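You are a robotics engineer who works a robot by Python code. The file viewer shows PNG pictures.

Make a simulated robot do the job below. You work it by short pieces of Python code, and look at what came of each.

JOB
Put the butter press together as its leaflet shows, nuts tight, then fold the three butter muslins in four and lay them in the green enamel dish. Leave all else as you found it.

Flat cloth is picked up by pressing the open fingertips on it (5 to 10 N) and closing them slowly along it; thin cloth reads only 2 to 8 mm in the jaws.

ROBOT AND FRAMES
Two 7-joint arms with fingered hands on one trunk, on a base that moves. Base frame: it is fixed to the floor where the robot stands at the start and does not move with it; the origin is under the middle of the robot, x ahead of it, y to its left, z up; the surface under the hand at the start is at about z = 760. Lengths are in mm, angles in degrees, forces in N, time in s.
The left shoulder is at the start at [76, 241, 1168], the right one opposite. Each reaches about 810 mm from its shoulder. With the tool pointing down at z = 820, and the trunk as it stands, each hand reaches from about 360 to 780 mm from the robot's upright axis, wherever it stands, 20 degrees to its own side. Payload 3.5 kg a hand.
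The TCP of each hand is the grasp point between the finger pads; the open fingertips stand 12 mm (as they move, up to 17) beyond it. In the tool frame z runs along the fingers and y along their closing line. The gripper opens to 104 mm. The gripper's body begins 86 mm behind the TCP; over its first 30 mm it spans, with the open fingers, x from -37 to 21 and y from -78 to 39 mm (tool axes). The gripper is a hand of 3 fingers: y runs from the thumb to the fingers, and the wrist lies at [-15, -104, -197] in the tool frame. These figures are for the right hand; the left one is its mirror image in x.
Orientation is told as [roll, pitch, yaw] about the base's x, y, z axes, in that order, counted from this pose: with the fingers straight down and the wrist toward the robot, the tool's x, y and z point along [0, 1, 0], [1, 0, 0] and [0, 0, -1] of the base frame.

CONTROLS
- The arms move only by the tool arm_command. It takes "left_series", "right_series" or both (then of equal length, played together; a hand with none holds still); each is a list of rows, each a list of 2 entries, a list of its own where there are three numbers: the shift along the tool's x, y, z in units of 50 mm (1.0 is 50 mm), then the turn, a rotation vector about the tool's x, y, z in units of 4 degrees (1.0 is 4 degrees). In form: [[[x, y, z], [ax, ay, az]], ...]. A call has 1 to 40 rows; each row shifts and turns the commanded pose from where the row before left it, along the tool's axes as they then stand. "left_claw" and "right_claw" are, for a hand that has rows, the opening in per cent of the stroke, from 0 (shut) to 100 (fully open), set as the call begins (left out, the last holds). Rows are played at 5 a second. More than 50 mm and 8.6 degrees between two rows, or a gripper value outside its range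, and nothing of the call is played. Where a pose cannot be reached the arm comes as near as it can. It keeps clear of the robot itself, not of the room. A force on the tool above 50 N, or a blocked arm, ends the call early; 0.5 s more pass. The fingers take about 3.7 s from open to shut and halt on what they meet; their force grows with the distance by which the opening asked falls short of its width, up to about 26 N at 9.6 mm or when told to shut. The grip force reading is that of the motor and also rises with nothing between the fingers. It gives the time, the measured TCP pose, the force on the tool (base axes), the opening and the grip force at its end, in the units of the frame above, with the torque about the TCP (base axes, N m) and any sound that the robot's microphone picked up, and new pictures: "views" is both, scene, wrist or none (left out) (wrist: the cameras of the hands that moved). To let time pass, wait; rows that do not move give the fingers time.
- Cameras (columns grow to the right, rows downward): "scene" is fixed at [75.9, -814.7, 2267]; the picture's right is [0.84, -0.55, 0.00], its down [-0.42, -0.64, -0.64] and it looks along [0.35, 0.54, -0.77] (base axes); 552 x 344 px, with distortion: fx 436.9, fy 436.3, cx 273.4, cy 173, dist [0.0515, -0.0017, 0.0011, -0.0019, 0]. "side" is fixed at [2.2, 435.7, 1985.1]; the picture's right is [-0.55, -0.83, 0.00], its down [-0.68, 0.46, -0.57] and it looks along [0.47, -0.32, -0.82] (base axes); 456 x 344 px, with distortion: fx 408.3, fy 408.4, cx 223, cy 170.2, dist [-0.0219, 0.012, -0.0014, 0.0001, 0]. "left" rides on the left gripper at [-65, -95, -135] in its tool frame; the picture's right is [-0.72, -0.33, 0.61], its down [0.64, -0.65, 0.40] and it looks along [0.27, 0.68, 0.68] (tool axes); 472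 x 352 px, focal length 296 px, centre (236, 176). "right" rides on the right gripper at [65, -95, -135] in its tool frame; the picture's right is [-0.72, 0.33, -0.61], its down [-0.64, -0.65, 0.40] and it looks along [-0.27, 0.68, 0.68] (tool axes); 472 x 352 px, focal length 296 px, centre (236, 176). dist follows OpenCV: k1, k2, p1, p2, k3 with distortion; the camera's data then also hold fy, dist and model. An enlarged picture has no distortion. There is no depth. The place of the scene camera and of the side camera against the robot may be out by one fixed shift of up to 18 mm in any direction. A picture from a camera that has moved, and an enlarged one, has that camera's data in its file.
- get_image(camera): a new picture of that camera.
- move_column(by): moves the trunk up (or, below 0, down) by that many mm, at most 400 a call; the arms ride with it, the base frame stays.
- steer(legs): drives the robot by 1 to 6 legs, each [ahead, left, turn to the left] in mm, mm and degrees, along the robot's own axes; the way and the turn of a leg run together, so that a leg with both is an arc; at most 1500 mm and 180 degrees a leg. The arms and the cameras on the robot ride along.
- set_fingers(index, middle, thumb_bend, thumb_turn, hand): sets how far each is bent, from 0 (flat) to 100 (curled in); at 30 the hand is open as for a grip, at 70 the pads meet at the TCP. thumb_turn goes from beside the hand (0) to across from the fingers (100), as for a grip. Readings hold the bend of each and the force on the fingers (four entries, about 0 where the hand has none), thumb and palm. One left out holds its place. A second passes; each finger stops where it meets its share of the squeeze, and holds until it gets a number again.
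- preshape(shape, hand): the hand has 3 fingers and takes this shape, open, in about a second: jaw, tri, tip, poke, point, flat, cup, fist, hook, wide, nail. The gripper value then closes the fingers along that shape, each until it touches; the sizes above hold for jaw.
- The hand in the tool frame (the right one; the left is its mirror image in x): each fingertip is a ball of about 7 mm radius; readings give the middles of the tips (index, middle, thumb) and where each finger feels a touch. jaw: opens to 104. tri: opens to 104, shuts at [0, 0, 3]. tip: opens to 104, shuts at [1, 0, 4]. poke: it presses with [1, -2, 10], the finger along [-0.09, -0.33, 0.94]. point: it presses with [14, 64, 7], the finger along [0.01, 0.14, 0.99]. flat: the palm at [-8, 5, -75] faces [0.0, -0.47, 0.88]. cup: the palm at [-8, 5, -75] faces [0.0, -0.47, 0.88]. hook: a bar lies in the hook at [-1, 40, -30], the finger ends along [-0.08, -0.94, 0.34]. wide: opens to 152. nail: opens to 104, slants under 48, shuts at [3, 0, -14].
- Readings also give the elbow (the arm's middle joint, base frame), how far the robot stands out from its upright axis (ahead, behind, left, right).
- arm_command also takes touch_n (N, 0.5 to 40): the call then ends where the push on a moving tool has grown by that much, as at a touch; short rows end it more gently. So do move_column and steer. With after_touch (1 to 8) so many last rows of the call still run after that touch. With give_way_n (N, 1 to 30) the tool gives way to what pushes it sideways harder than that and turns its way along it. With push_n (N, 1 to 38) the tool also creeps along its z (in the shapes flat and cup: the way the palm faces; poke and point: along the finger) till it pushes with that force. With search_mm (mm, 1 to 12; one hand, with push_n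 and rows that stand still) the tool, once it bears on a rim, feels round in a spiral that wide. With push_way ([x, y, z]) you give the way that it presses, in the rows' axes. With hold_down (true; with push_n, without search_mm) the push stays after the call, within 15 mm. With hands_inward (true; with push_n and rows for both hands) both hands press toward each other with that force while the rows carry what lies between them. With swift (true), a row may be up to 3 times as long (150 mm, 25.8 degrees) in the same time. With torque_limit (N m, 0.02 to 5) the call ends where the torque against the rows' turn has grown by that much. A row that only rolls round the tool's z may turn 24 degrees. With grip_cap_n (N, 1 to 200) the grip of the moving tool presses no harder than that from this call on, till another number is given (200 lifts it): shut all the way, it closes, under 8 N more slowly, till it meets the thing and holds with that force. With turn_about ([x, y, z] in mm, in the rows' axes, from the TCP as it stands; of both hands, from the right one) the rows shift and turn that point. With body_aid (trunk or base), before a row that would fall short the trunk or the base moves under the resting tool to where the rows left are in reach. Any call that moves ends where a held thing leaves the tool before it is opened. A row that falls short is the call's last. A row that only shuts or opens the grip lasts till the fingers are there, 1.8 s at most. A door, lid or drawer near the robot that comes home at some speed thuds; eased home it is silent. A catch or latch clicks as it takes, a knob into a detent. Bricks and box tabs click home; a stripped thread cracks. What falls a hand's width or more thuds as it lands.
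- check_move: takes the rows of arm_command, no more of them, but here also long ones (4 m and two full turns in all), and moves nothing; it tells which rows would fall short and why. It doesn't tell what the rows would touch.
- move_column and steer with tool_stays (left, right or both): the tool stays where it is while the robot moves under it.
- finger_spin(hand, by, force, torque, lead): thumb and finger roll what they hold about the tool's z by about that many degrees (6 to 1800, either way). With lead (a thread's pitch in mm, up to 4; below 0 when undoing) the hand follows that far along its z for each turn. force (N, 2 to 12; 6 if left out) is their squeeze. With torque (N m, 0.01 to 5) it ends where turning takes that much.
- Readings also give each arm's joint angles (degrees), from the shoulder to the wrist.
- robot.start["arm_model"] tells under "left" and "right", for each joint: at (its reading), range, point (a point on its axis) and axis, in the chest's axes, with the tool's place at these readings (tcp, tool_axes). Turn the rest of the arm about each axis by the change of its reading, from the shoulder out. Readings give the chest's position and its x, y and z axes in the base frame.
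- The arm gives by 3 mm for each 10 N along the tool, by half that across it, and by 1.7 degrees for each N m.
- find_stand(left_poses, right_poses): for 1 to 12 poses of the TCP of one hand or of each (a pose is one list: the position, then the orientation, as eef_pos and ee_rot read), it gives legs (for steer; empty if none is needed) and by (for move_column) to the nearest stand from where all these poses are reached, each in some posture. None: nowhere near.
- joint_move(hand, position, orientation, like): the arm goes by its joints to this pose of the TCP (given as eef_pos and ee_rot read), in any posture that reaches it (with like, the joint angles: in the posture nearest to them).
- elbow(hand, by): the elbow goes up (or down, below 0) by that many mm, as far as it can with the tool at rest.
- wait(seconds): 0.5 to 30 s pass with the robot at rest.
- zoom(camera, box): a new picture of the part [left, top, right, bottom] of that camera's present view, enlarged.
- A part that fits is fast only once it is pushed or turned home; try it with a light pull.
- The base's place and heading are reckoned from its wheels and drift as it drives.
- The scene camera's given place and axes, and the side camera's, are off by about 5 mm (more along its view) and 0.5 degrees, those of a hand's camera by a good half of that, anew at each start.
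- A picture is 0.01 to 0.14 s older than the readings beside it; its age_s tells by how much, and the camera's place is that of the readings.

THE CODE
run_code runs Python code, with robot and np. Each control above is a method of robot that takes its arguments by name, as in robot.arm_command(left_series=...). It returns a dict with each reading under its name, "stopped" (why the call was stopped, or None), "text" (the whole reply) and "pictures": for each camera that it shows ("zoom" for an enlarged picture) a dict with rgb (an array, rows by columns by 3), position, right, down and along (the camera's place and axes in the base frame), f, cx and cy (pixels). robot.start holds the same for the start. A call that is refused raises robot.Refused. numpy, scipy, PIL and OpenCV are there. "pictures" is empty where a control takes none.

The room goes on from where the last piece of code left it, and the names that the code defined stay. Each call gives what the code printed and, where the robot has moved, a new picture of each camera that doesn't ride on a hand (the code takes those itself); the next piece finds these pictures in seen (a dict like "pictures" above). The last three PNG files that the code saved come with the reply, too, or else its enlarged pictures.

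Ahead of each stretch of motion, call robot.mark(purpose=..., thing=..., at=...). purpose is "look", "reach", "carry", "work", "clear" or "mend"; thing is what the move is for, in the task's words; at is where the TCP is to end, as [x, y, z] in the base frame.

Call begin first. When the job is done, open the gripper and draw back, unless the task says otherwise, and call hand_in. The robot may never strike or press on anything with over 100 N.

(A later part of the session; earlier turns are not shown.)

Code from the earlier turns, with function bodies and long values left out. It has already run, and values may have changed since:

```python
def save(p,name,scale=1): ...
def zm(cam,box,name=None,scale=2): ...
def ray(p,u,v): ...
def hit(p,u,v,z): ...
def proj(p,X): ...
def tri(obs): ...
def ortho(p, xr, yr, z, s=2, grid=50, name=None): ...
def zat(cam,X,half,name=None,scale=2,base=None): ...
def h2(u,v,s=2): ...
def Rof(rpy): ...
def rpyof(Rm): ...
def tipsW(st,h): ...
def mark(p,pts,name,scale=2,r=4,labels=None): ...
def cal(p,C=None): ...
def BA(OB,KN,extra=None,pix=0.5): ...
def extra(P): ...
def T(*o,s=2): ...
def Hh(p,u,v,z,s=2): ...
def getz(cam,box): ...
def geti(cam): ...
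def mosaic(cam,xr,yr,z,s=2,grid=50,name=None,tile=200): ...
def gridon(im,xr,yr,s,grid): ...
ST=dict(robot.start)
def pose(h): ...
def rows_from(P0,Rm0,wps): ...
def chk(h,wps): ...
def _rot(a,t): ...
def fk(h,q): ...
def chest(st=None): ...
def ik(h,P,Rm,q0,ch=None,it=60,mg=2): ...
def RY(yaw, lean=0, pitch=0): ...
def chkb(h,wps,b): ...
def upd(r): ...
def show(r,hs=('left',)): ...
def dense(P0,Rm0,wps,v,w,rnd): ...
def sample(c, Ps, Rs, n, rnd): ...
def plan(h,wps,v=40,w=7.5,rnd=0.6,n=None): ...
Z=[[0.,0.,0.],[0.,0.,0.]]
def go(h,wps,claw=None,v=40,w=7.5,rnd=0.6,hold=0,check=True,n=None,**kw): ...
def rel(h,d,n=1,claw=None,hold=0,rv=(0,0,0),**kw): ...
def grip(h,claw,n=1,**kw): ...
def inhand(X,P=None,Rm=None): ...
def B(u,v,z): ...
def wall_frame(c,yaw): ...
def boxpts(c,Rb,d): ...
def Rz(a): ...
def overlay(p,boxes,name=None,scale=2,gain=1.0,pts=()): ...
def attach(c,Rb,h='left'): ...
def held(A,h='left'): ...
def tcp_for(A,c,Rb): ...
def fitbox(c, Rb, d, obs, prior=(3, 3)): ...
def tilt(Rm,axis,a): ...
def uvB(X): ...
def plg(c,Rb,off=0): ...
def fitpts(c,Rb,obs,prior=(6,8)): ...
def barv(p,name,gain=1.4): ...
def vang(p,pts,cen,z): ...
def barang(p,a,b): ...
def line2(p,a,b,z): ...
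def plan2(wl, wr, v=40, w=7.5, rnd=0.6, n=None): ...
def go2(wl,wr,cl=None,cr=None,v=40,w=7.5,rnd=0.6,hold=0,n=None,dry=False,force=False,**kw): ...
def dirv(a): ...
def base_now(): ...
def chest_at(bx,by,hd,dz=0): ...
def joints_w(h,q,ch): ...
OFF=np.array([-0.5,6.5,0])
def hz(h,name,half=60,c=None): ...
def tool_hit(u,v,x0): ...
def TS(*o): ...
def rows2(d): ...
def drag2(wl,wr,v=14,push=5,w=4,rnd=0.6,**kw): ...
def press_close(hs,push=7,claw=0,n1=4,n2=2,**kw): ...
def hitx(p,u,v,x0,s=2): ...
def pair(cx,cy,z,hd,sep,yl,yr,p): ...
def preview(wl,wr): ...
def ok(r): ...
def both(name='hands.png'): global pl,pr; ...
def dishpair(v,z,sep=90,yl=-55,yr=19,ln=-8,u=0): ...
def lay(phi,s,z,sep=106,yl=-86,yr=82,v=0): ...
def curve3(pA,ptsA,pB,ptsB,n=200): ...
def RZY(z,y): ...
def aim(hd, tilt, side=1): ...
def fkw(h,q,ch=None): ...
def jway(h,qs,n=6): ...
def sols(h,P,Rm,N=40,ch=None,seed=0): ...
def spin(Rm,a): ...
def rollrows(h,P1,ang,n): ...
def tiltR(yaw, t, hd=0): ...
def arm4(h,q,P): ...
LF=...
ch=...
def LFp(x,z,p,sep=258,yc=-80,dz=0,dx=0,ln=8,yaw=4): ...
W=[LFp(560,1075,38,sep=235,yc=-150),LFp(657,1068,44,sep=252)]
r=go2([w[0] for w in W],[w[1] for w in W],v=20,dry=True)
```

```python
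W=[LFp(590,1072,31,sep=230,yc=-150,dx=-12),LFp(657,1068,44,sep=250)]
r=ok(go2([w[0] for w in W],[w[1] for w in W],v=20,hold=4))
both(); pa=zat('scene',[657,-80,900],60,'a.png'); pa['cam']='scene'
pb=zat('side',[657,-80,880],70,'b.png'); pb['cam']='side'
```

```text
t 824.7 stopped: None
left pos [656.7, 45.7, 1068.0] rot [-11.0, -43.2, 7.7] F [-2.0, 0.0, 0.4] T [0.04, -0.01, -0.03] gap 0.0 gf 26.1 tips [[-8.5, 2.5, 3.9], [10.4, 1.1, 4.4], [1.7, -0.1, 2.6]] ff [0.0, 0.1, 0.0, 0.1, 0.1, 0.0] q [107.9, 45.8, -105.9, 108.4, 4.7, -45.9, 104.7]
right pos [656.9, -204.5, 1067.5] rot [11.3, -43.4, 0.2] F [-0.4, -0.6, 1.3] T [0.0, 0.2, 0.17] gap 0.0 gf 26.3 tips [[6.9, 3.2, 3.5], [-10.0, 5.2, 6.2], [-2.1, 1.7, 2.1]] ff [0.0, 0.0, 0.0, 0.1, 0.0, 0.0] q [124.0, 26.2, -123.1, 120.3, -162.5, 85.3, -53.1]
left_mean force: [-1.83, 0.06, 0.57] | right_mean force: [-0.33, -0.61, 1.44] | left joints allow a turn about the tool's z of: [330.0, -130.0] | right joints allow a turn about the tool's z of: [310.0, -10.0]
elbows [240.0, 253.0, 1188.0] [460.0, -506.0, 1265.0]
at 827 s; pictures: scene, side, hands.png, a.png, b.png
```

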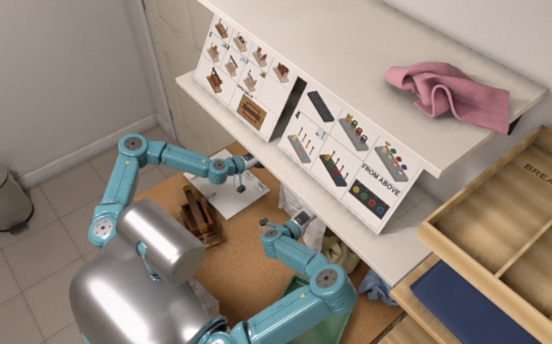

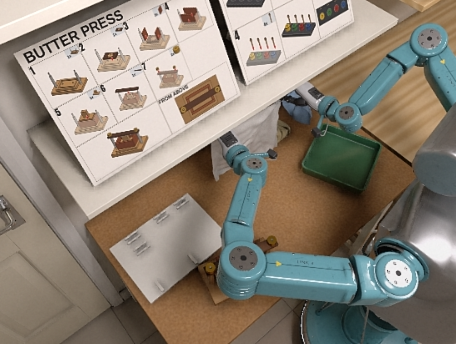

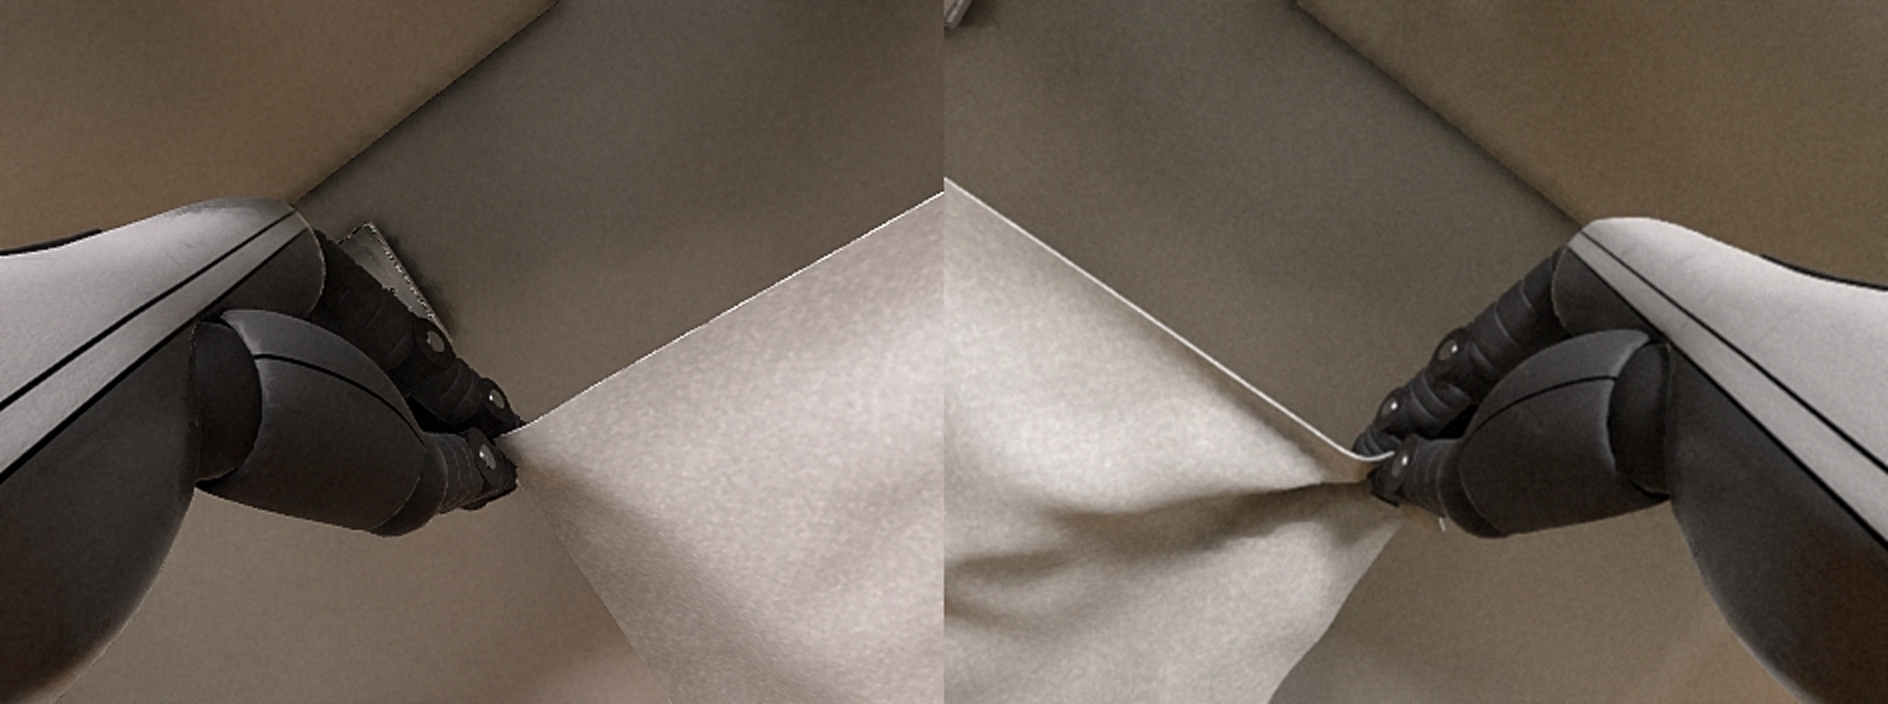

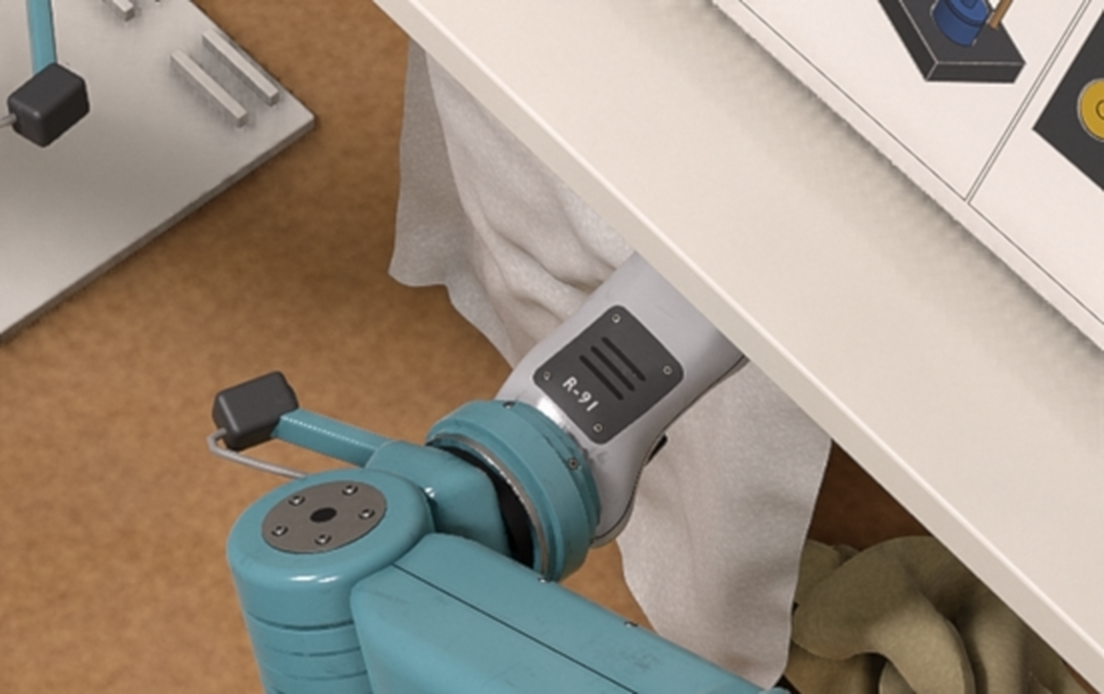

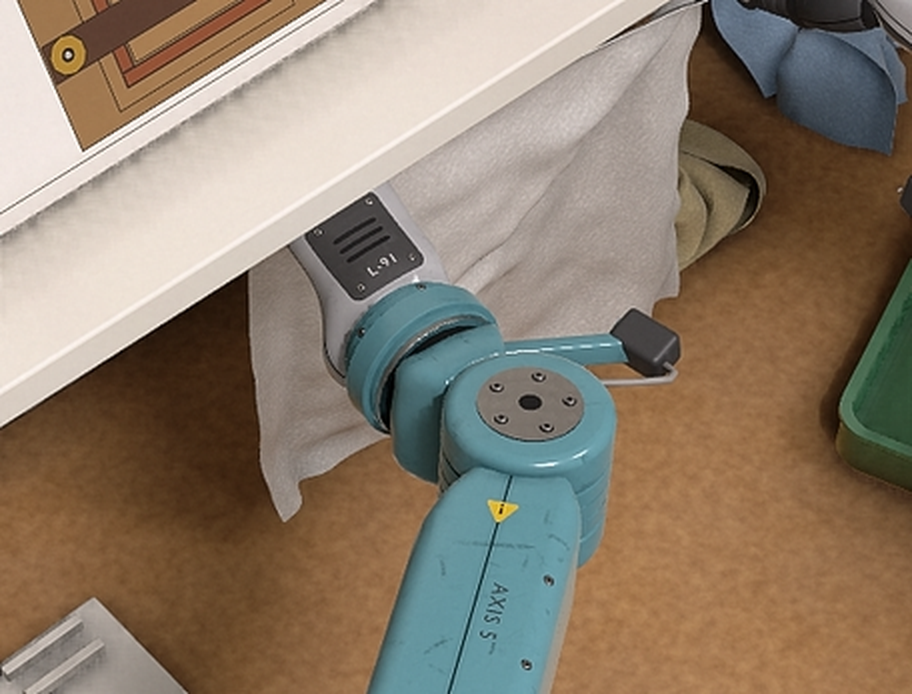

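```python
pa=zat('scene',[650,0,810],24,'a.png'); pa['cam']='scene'
pb=zat('side',[650,0,810],26,'b.png'); pb['cam']='side'
pc=zat('side',[660,-180,810],26,'c.png'); pc['cam']='side'
```

```text
at 827 s; pictures: a.png, b.png, c.png
```

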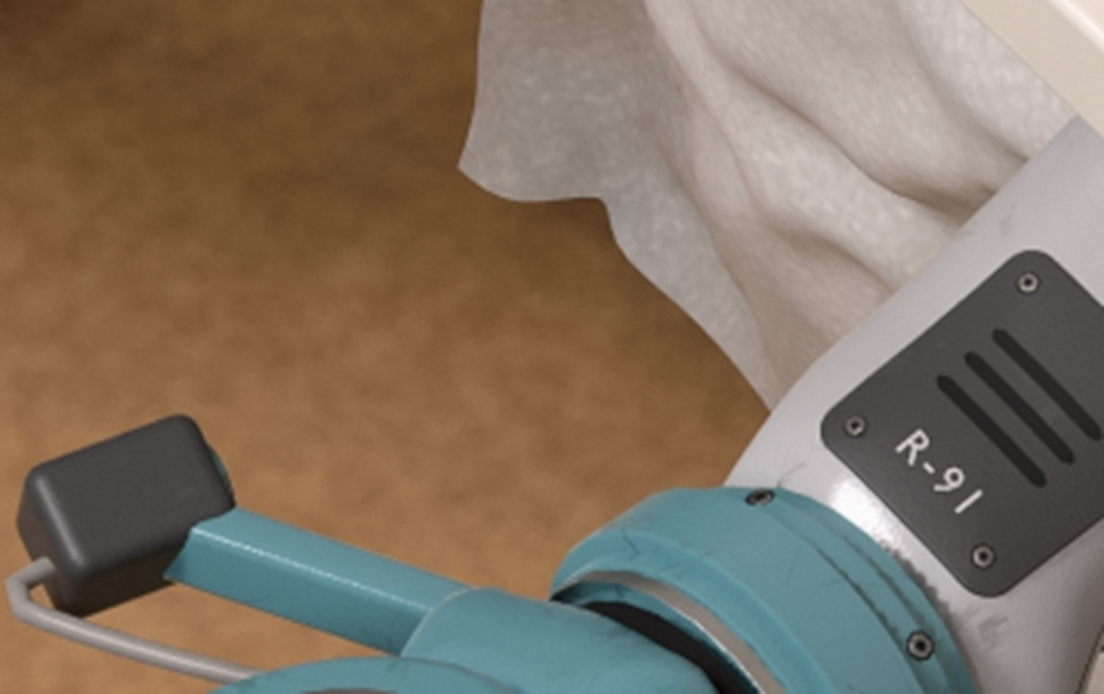

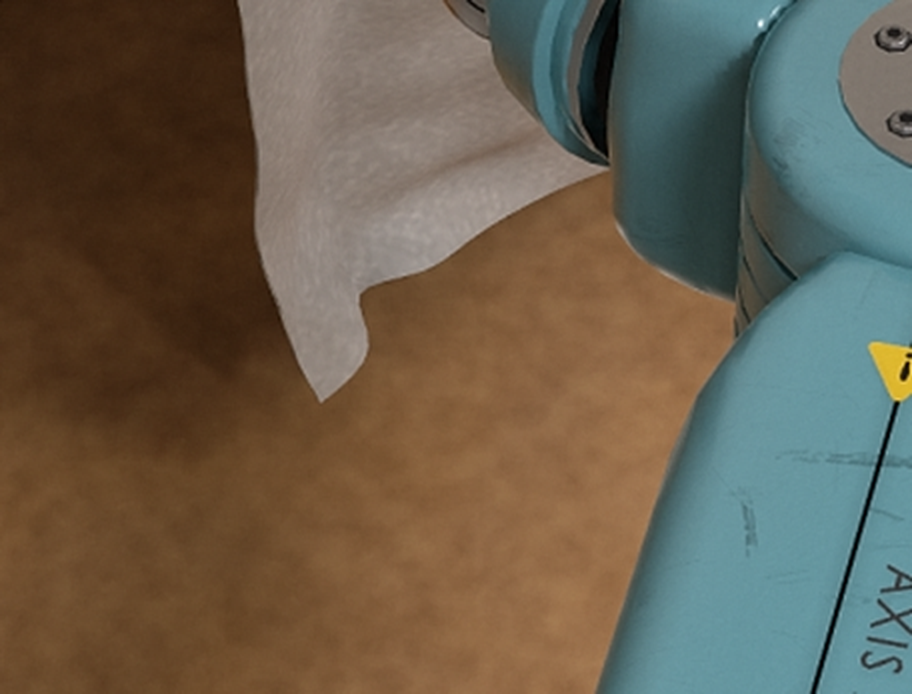

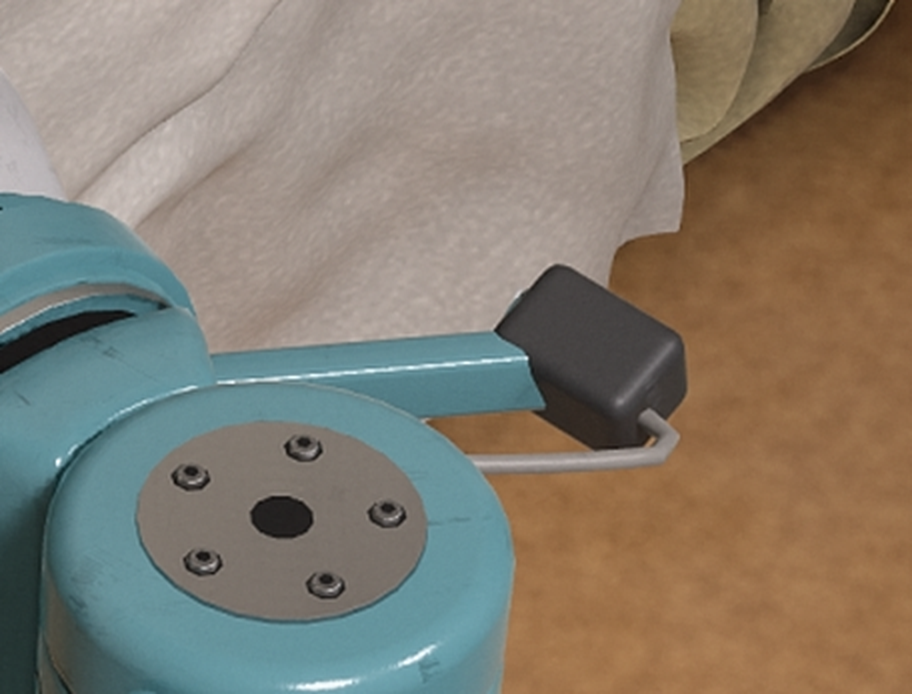

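```python
print('L corner',TS((pa,459,166),(pb,322,402)))
curve3(pa,[(510,200),(600,198),(615,245),(690,315),(765,405)],pb,[(322,402),(362,368),(368,335),(359,295),(430,268),(500,218),(600,172)])
print('side edge'); curve3(pa,[(474,120),(480,30)],pb,[(322,402),(285,330),(256,230),(250,100),(238,0)])
pd=zat('scene',[660,-190,810],24,'a.png'); pd['cam']='scene'
for z in (780,790,800,810): print(z,Hh(pc,680,231,z)+OFF)
```

```text
L corner (array([669.5,  39.2, 790.1]), array([0.2, 0.2]))
(510, 200) -> [600. 172.] [645.9 -10.3 858.3] 0.0
(600, 198) -> [360. 295.] [686.1  19.2 791.2] 0.1
(615, 245) -> [428. 269.] [680.6   6.5 796.6] 0.0
(690, 315) -> [472. 238.] [686.6  -8.3 788.1] 0.0
(765, 405) -> [558. 191.] [687.6 -29.9 786.2] 0.0
side edge
(474, 120) -> [303. 365.] [673.7  40.7 799.3] 0.1
(480, 30) -> [277. 301.] [677.   44.1 820.2] 0.1
780 [ 679.2 -235.7  780. ]
790 [ 673.6 -230.   790. ]
800 [ 668.  -224.3  800. ]
810 [ 662.5 -218.6  810. ]
at 827 s; pictures: a.png
```

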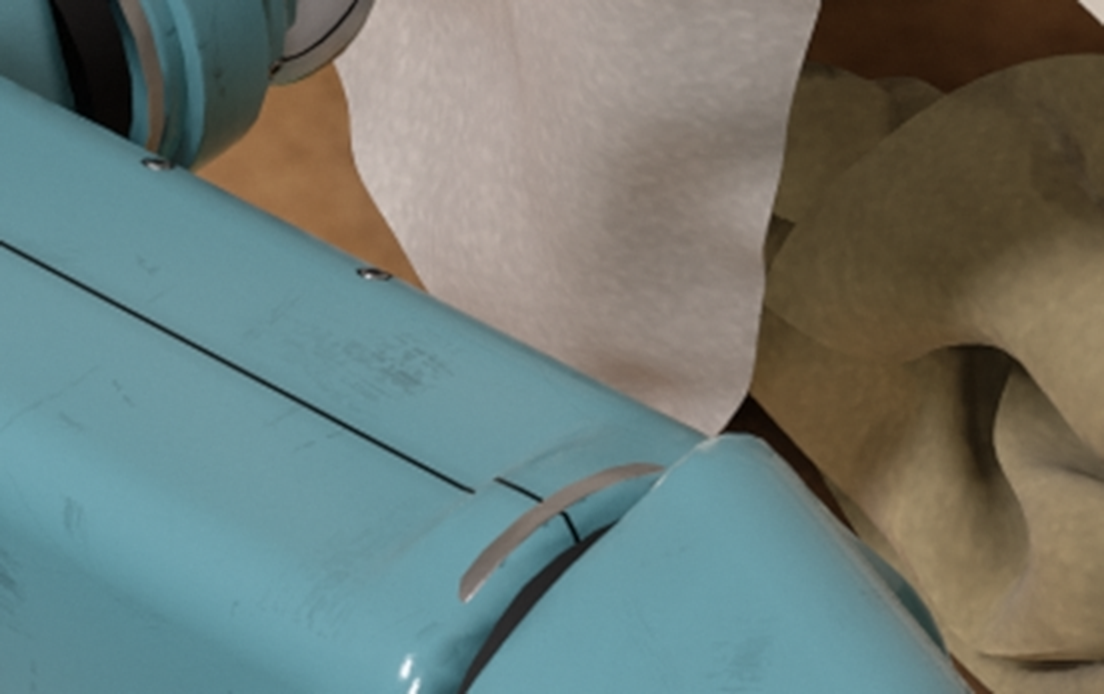

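```python
robot.mark(purpose='work',thing='grey butter muslin',at=[470,-80,912])
W=[LFp(x,z,p,sep=249) for x,z,p in [(654,1043,43),(600,1029,37),(552,1003,28),(503,962,18),(472,912,10)]]
r=ok(go2([w[0] for w in W],[w[1] for w in W],v=13))
m=mosaic('scene',(420,720),(-280,120),762,s=2.5,grid=50,name='a.png')
m=mosaic('side',(420,720),(-280,120),762,s=2.5,grid=50,name='b.png'); both()
```

```text
t 831.8 stopped: None
left pos [473.0, 44.1, 910.3] rot [-8.1, -10.1, 1.3] F [-0.6, -0.5, 0.4] T [0.05, -0.05, 0.01] gap 0.0 gf 26.7 tips [[-8.5, 2.5, 3.9], [10.4, 1.1, 4.4], [1.7, -0.1, 2.6]] ff [0.1, 0.0, 0.0, 0.0, 0.0, 0.1] q [111.2, 59.8, -121.2, 131.5, 29.9, -48.1, 88.8]
right pos [472.6, -204.8, 912.0] rot [7.9, -9.7, 6.6] F [0.4, 0.2, 0.6] T [0.03, 0.05, 0.04] gap 0.0 gf 25.8 tips [[6.9, 3.2, 3.5], [-10.0, 5.2, 6.2], [-2.1, 1.7, 2.1]] ff [0.1, 0.0, 0.0, 0.1, 0.0, 0.0] q [111.3, 21.3, -118.7, 137.0, -142.8, 89.2, -45.7]
left joints allow a turn about the tool's z of: [30.0, -110.0] | right joints allow a turn about the tool's z of: [270.0, -90.0]
elbows [173.0, 290.0, 1180.0] [478.0, -475.0, 1206.0]
at 832 s; pictures: scene, side, a.png, b.png, hands.png
```

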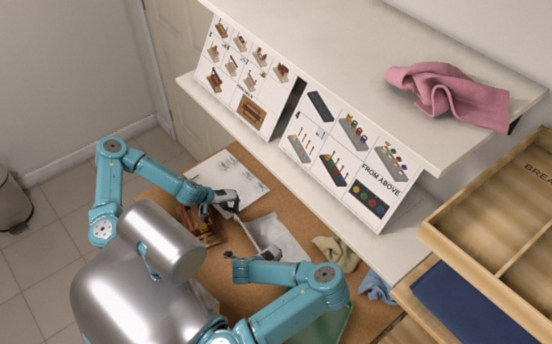

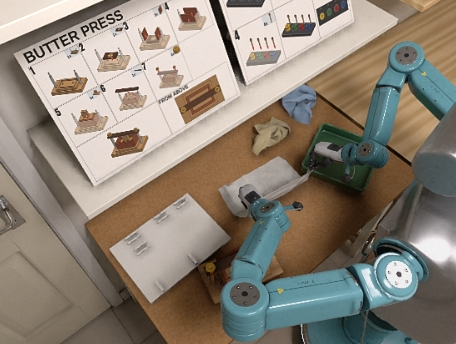

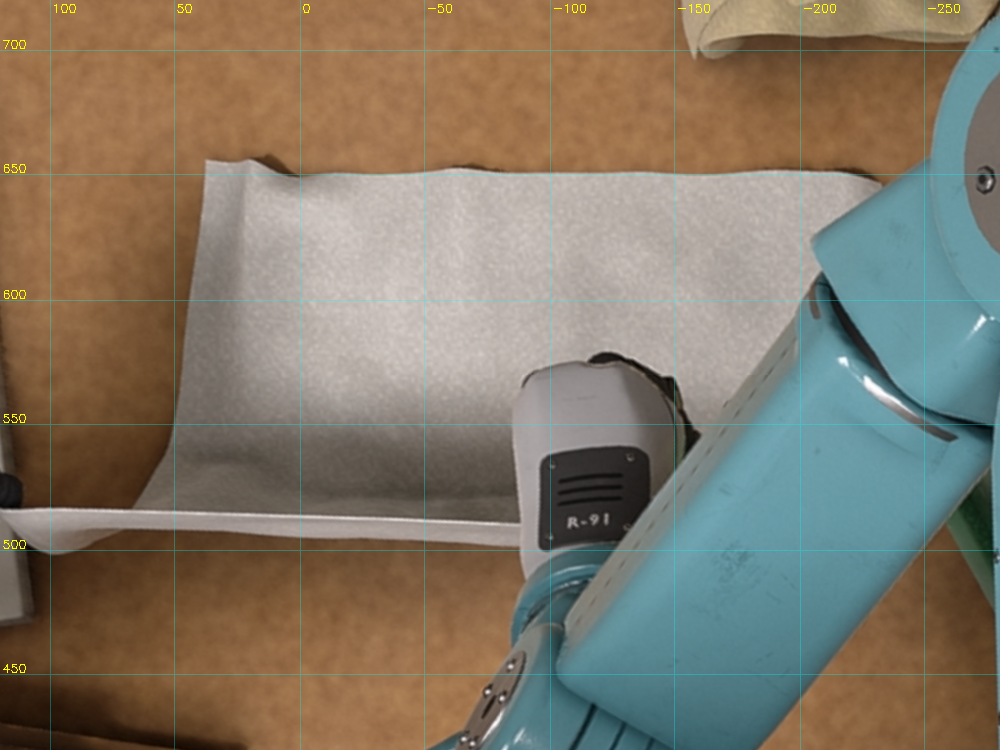

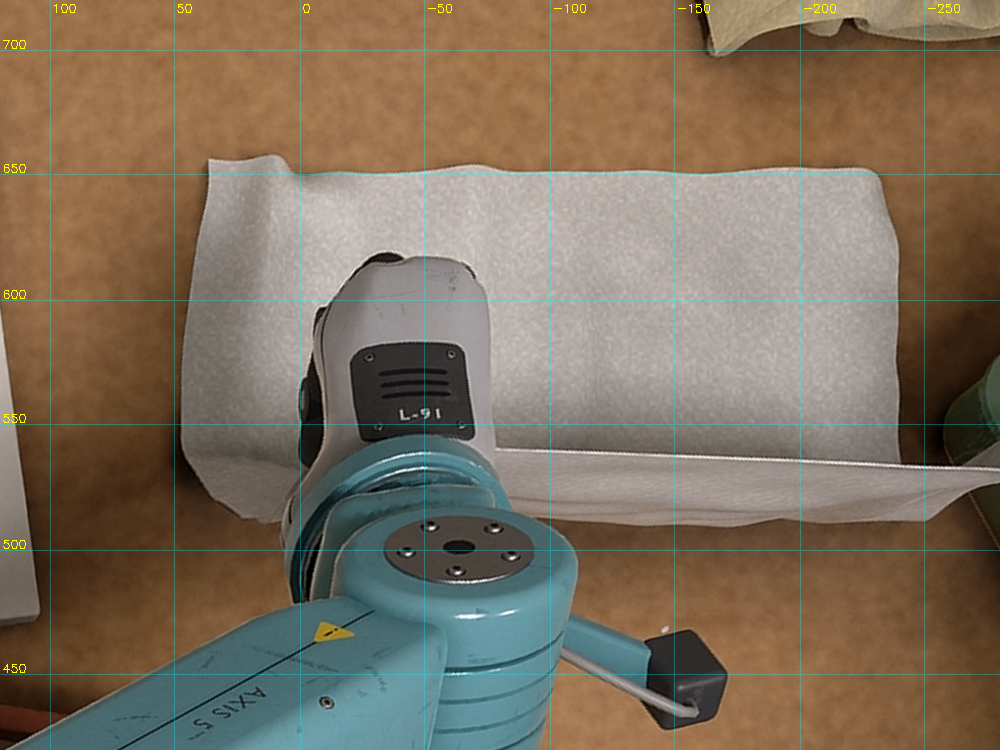

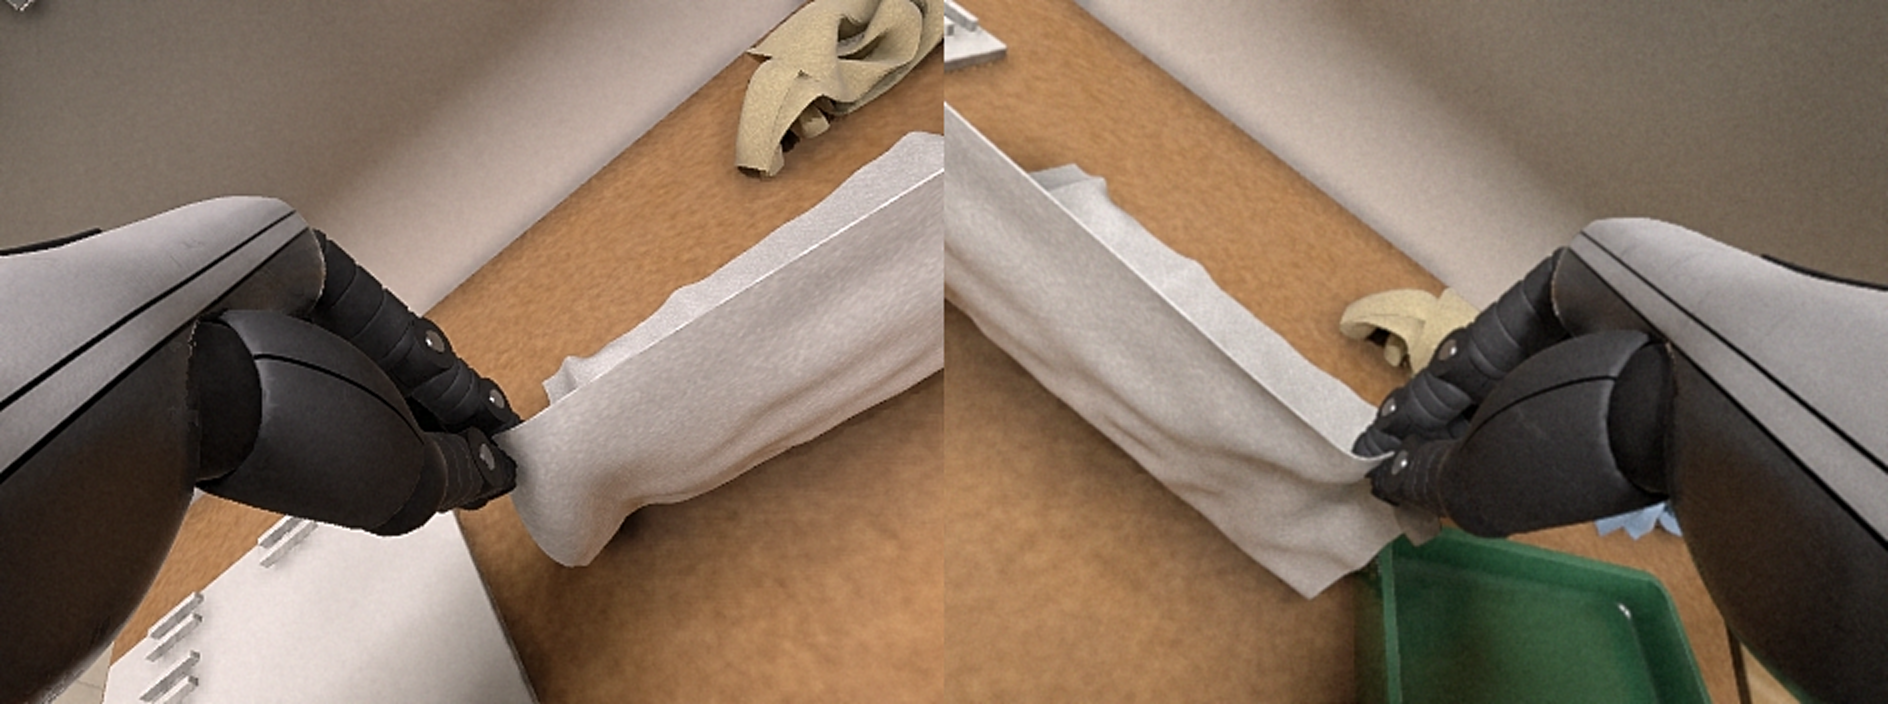

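```python
robot.mark(purpose='work',thing='grey butter muslin',at=[634,-80,779])
W=[LFp(x,z,p,sep=249,yc=-81,ln=l) for x,z,p,l in [(545,888,5,8),(603,835,0,7),(628,795,-6,5),(634,779,-8,4)]]
r=ok(go2([w[0] for w in W],[w[1] for w in W],v=14))
m=mosaic('side',(420,720),(-280,120),762,s=2.5,grid=50,name='b.png'); both()
```

```text
t 836.5 stopped: None
left pos [633.8, 44.4, 779.8] rot [-3.9, 7.9, -0.4] F [-0.1, -0.5, 0.1] T [-0.01, -0.01, -0.01] gap 0.0 gf 26.3 tips [[-8.5, 2.5, 3.9], [10.4, 1.1, 4.4], [1.7, -0.1, 2.6]] ff [0.1, 0.1, 0.0, 0.1, 0.0, 0.1] q [94.2, 20.4, -119.3, 61.9, 84.2, -33.6, 39.1]
right pos [634.7, -205.3, 780.2] rot [4.1, 7.4, 8.5] F [0.2, 0.6, 0.1] T [0.07, 0.0, 0.04] gap 0.0 gf 26.2 tips [[6.9, 3.2, 3.5], [-10.0, 5.2, 6.2], [-2.1, 1.7, 2.1]] ff [0.1, 0.0, 0.0, 0.0, 0.0, 0.0] q [99.7, 18.6, -125.6, 83.3, -122.2, 46.1, -85.9]
left joints allow a turn about the tool's z of: [10.0, -70.0] | right joints allow a turn about the tool's z of: [80.0, -30.0]
elbows [326.0, 156.0, 1121.0] [481.0, -462.0, 1146.1]
at 837 s; pictures: scene, side, b.png, hands.png
```

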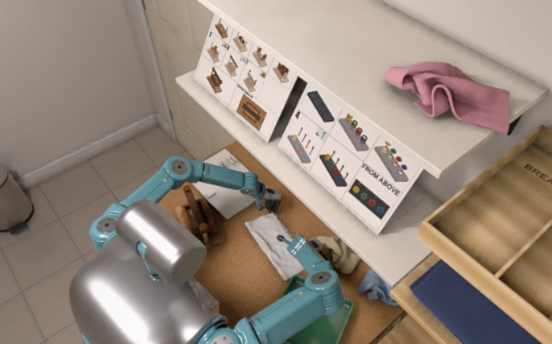

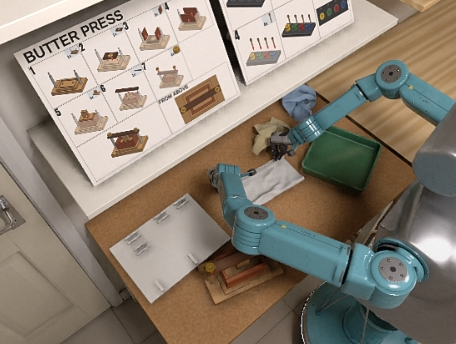

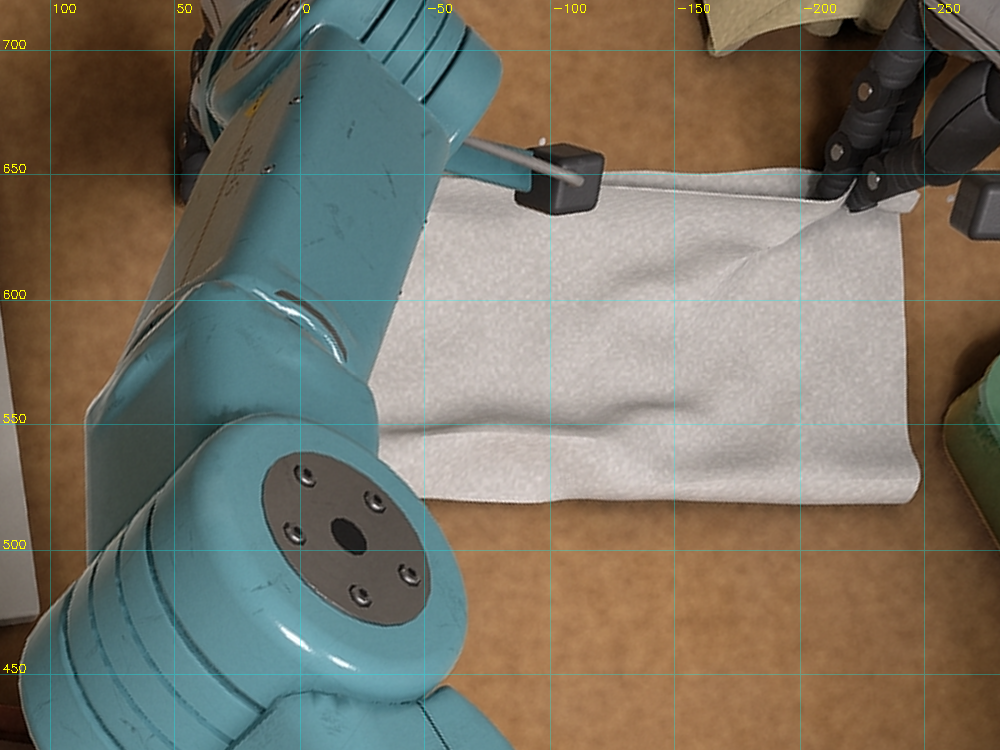

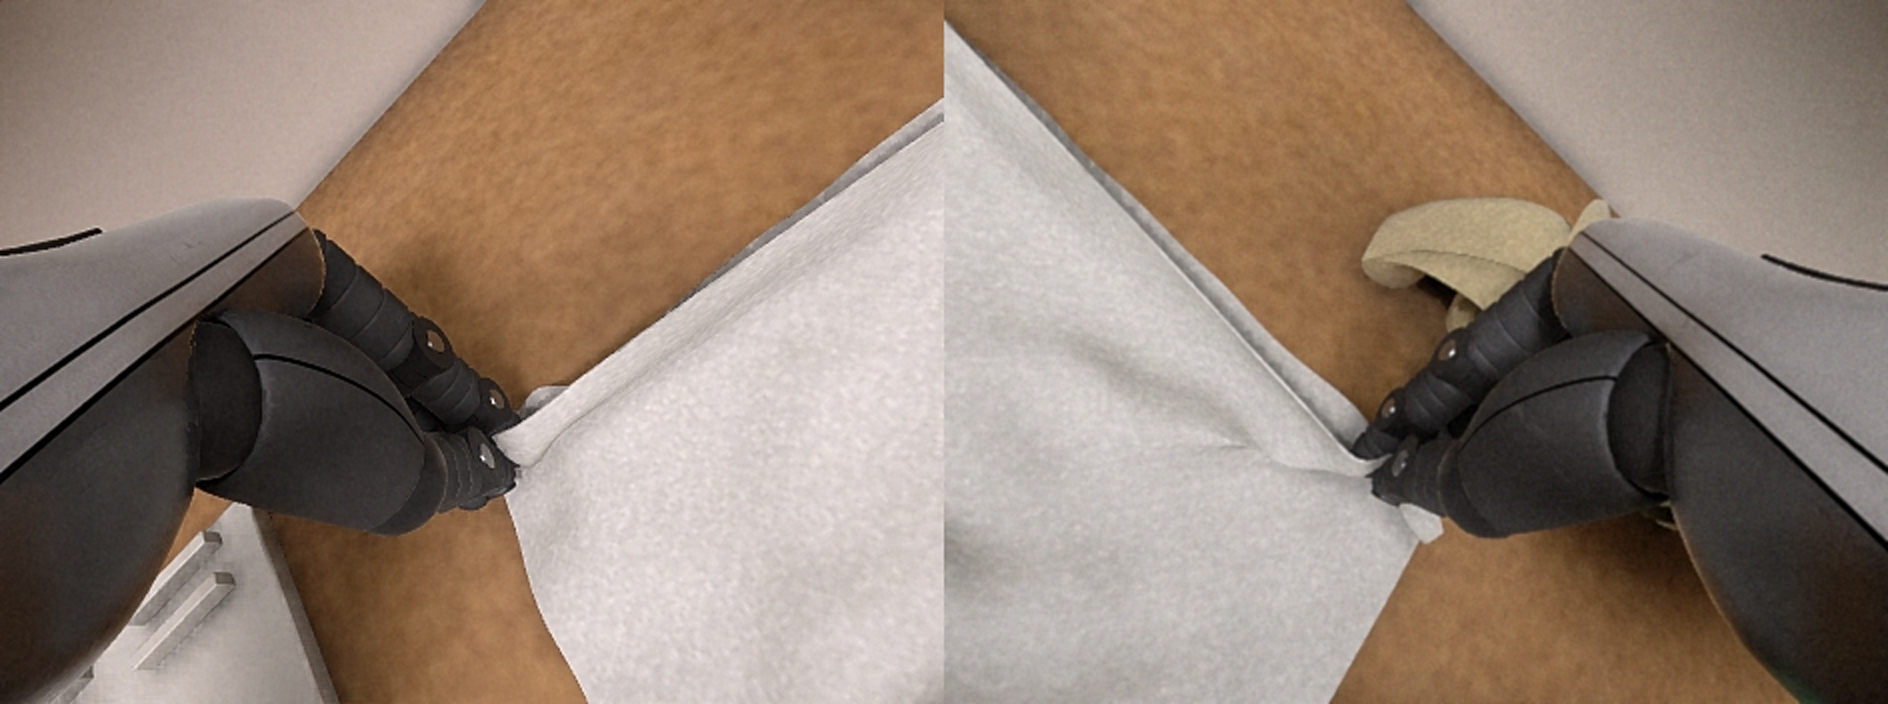

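```python
robot.mark(purpose='clear',thing='grey butter muslin',at=[610,-80,850])
W=[LFp(637,777,-8,sep=249,yc=-81,ln=4)]
r=ok(go2([w[0] for w in W],[w[1] for w in W],v=10,rnd=0.2))
r=upd(robot.arm_command(left_series=[Z]*2,right_series=[Z]*2,left_claw=30.,right_claw=30.))
Pl,Rl=pose('left'); Pr,Rr=pose('right')
r=ok(go2([(Pl+[0,0,35],Rl),(np.array([560,-20,860.]),RY(-25))],[(Pr+[0,0,35],Rr),(np.array([620,-300,870.]),RY(0,-10,0))],v=26))
m=mosaic('scene',(470,700),(-280,100),763,s=2.8,grid=50,name='a.png')
m=mosaic('side',(470,700),(-280,100),763,s=2.8,grid=50,name='b.png'); both()
```

```text
t 837.4 stopped: None
left pos [637.0, 43.2, 777.3] rot [-3.9, 7.9, -0.4] F [-0.5, -0.6, 1.0] T [0.04, 0.0, 0.02] gap 0.0 gf 26.1 tips [[-8.5, 2.5, 3.9], [10.4, 1.1, 4.4], [1.7, -0.1, 2.6]] ff [0.0, 0.0, 0.0, 0.0, 0.1, 0.0] q [93.4, 19.6, -118.8, 60.2, 84.9, -33.7, 37.8]
right pos [636.1, -205.1, 778.6] rot [4.2, 8.1, 8.6] F [-1.3, 2.4, 3.7] T [-0.13, -0.01, -0.05] gap 0.0 gf 26.3 tips [[6.9, 3.2, 3.5], [-10.0, 5.2, 6.2], [-2.1, 1.7, 2.1]] ff [0.1, 0.0, 0.0, 0.0, 0.1, 0.1] q [99.4, 18.4, -125.5, 82.1, -120.7, 45.5, -87.5]
left joints allow a turn about the tool's z of: [10.0, -70.0] | right joints allow a turn about the tool's z of: [70.0, -30.0]
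elbows [327.0, 152.0, 1117.0] [481.0, -461.1, 1145.0]
t 841.8 stopped: None
left pos [559.0, -20.0, 860.7] rot [-0.3, 0.0, -25.3] F [-0.3, 0.0, -0.1] T [0.03, -0.04, 0.0] gap 33.5 gf 0.0 tips [[-5.8, 22.9, 4.2], [11.2, 22.2, 3.7], [-0.4, -23.9, 2.8]] ff [0.0, 0.1, 0.0, 0.0, 0.0, 0.0] q [106.9, 33.0, -120.5, 98.7, 64.9, -31.5, 44.2]
right pos [620.7, -301.0, 868.5] rot [9.8, -0.1, 0.3] F [-0.2, 0.8, -0.5] T [-0.07, -0.07, -0.08] gap 33.5 gf 0.1 tips [[6.3, 22.3, 3.9], [-11.2, 22.9, 3.8], [-0.5, -24.0, 3.3]] ff [0.1, 0.1, 0.0, 0.1, 0.0, 0.0] q [111.1, 43.0, -125.4, 112.8, -137.1, 55.0, -71.1]
left joints allow a turn about the tool's z of: [0.0, -160.0] | right joints allow a turn about the tool's z of: [290.0, -50.0]
elbows [288.0, 210.0, 1183.0] [452.0, -587.0, 1194.0]
at 842 s; pictures: scene, side, a.png, b.png, hands.png
```

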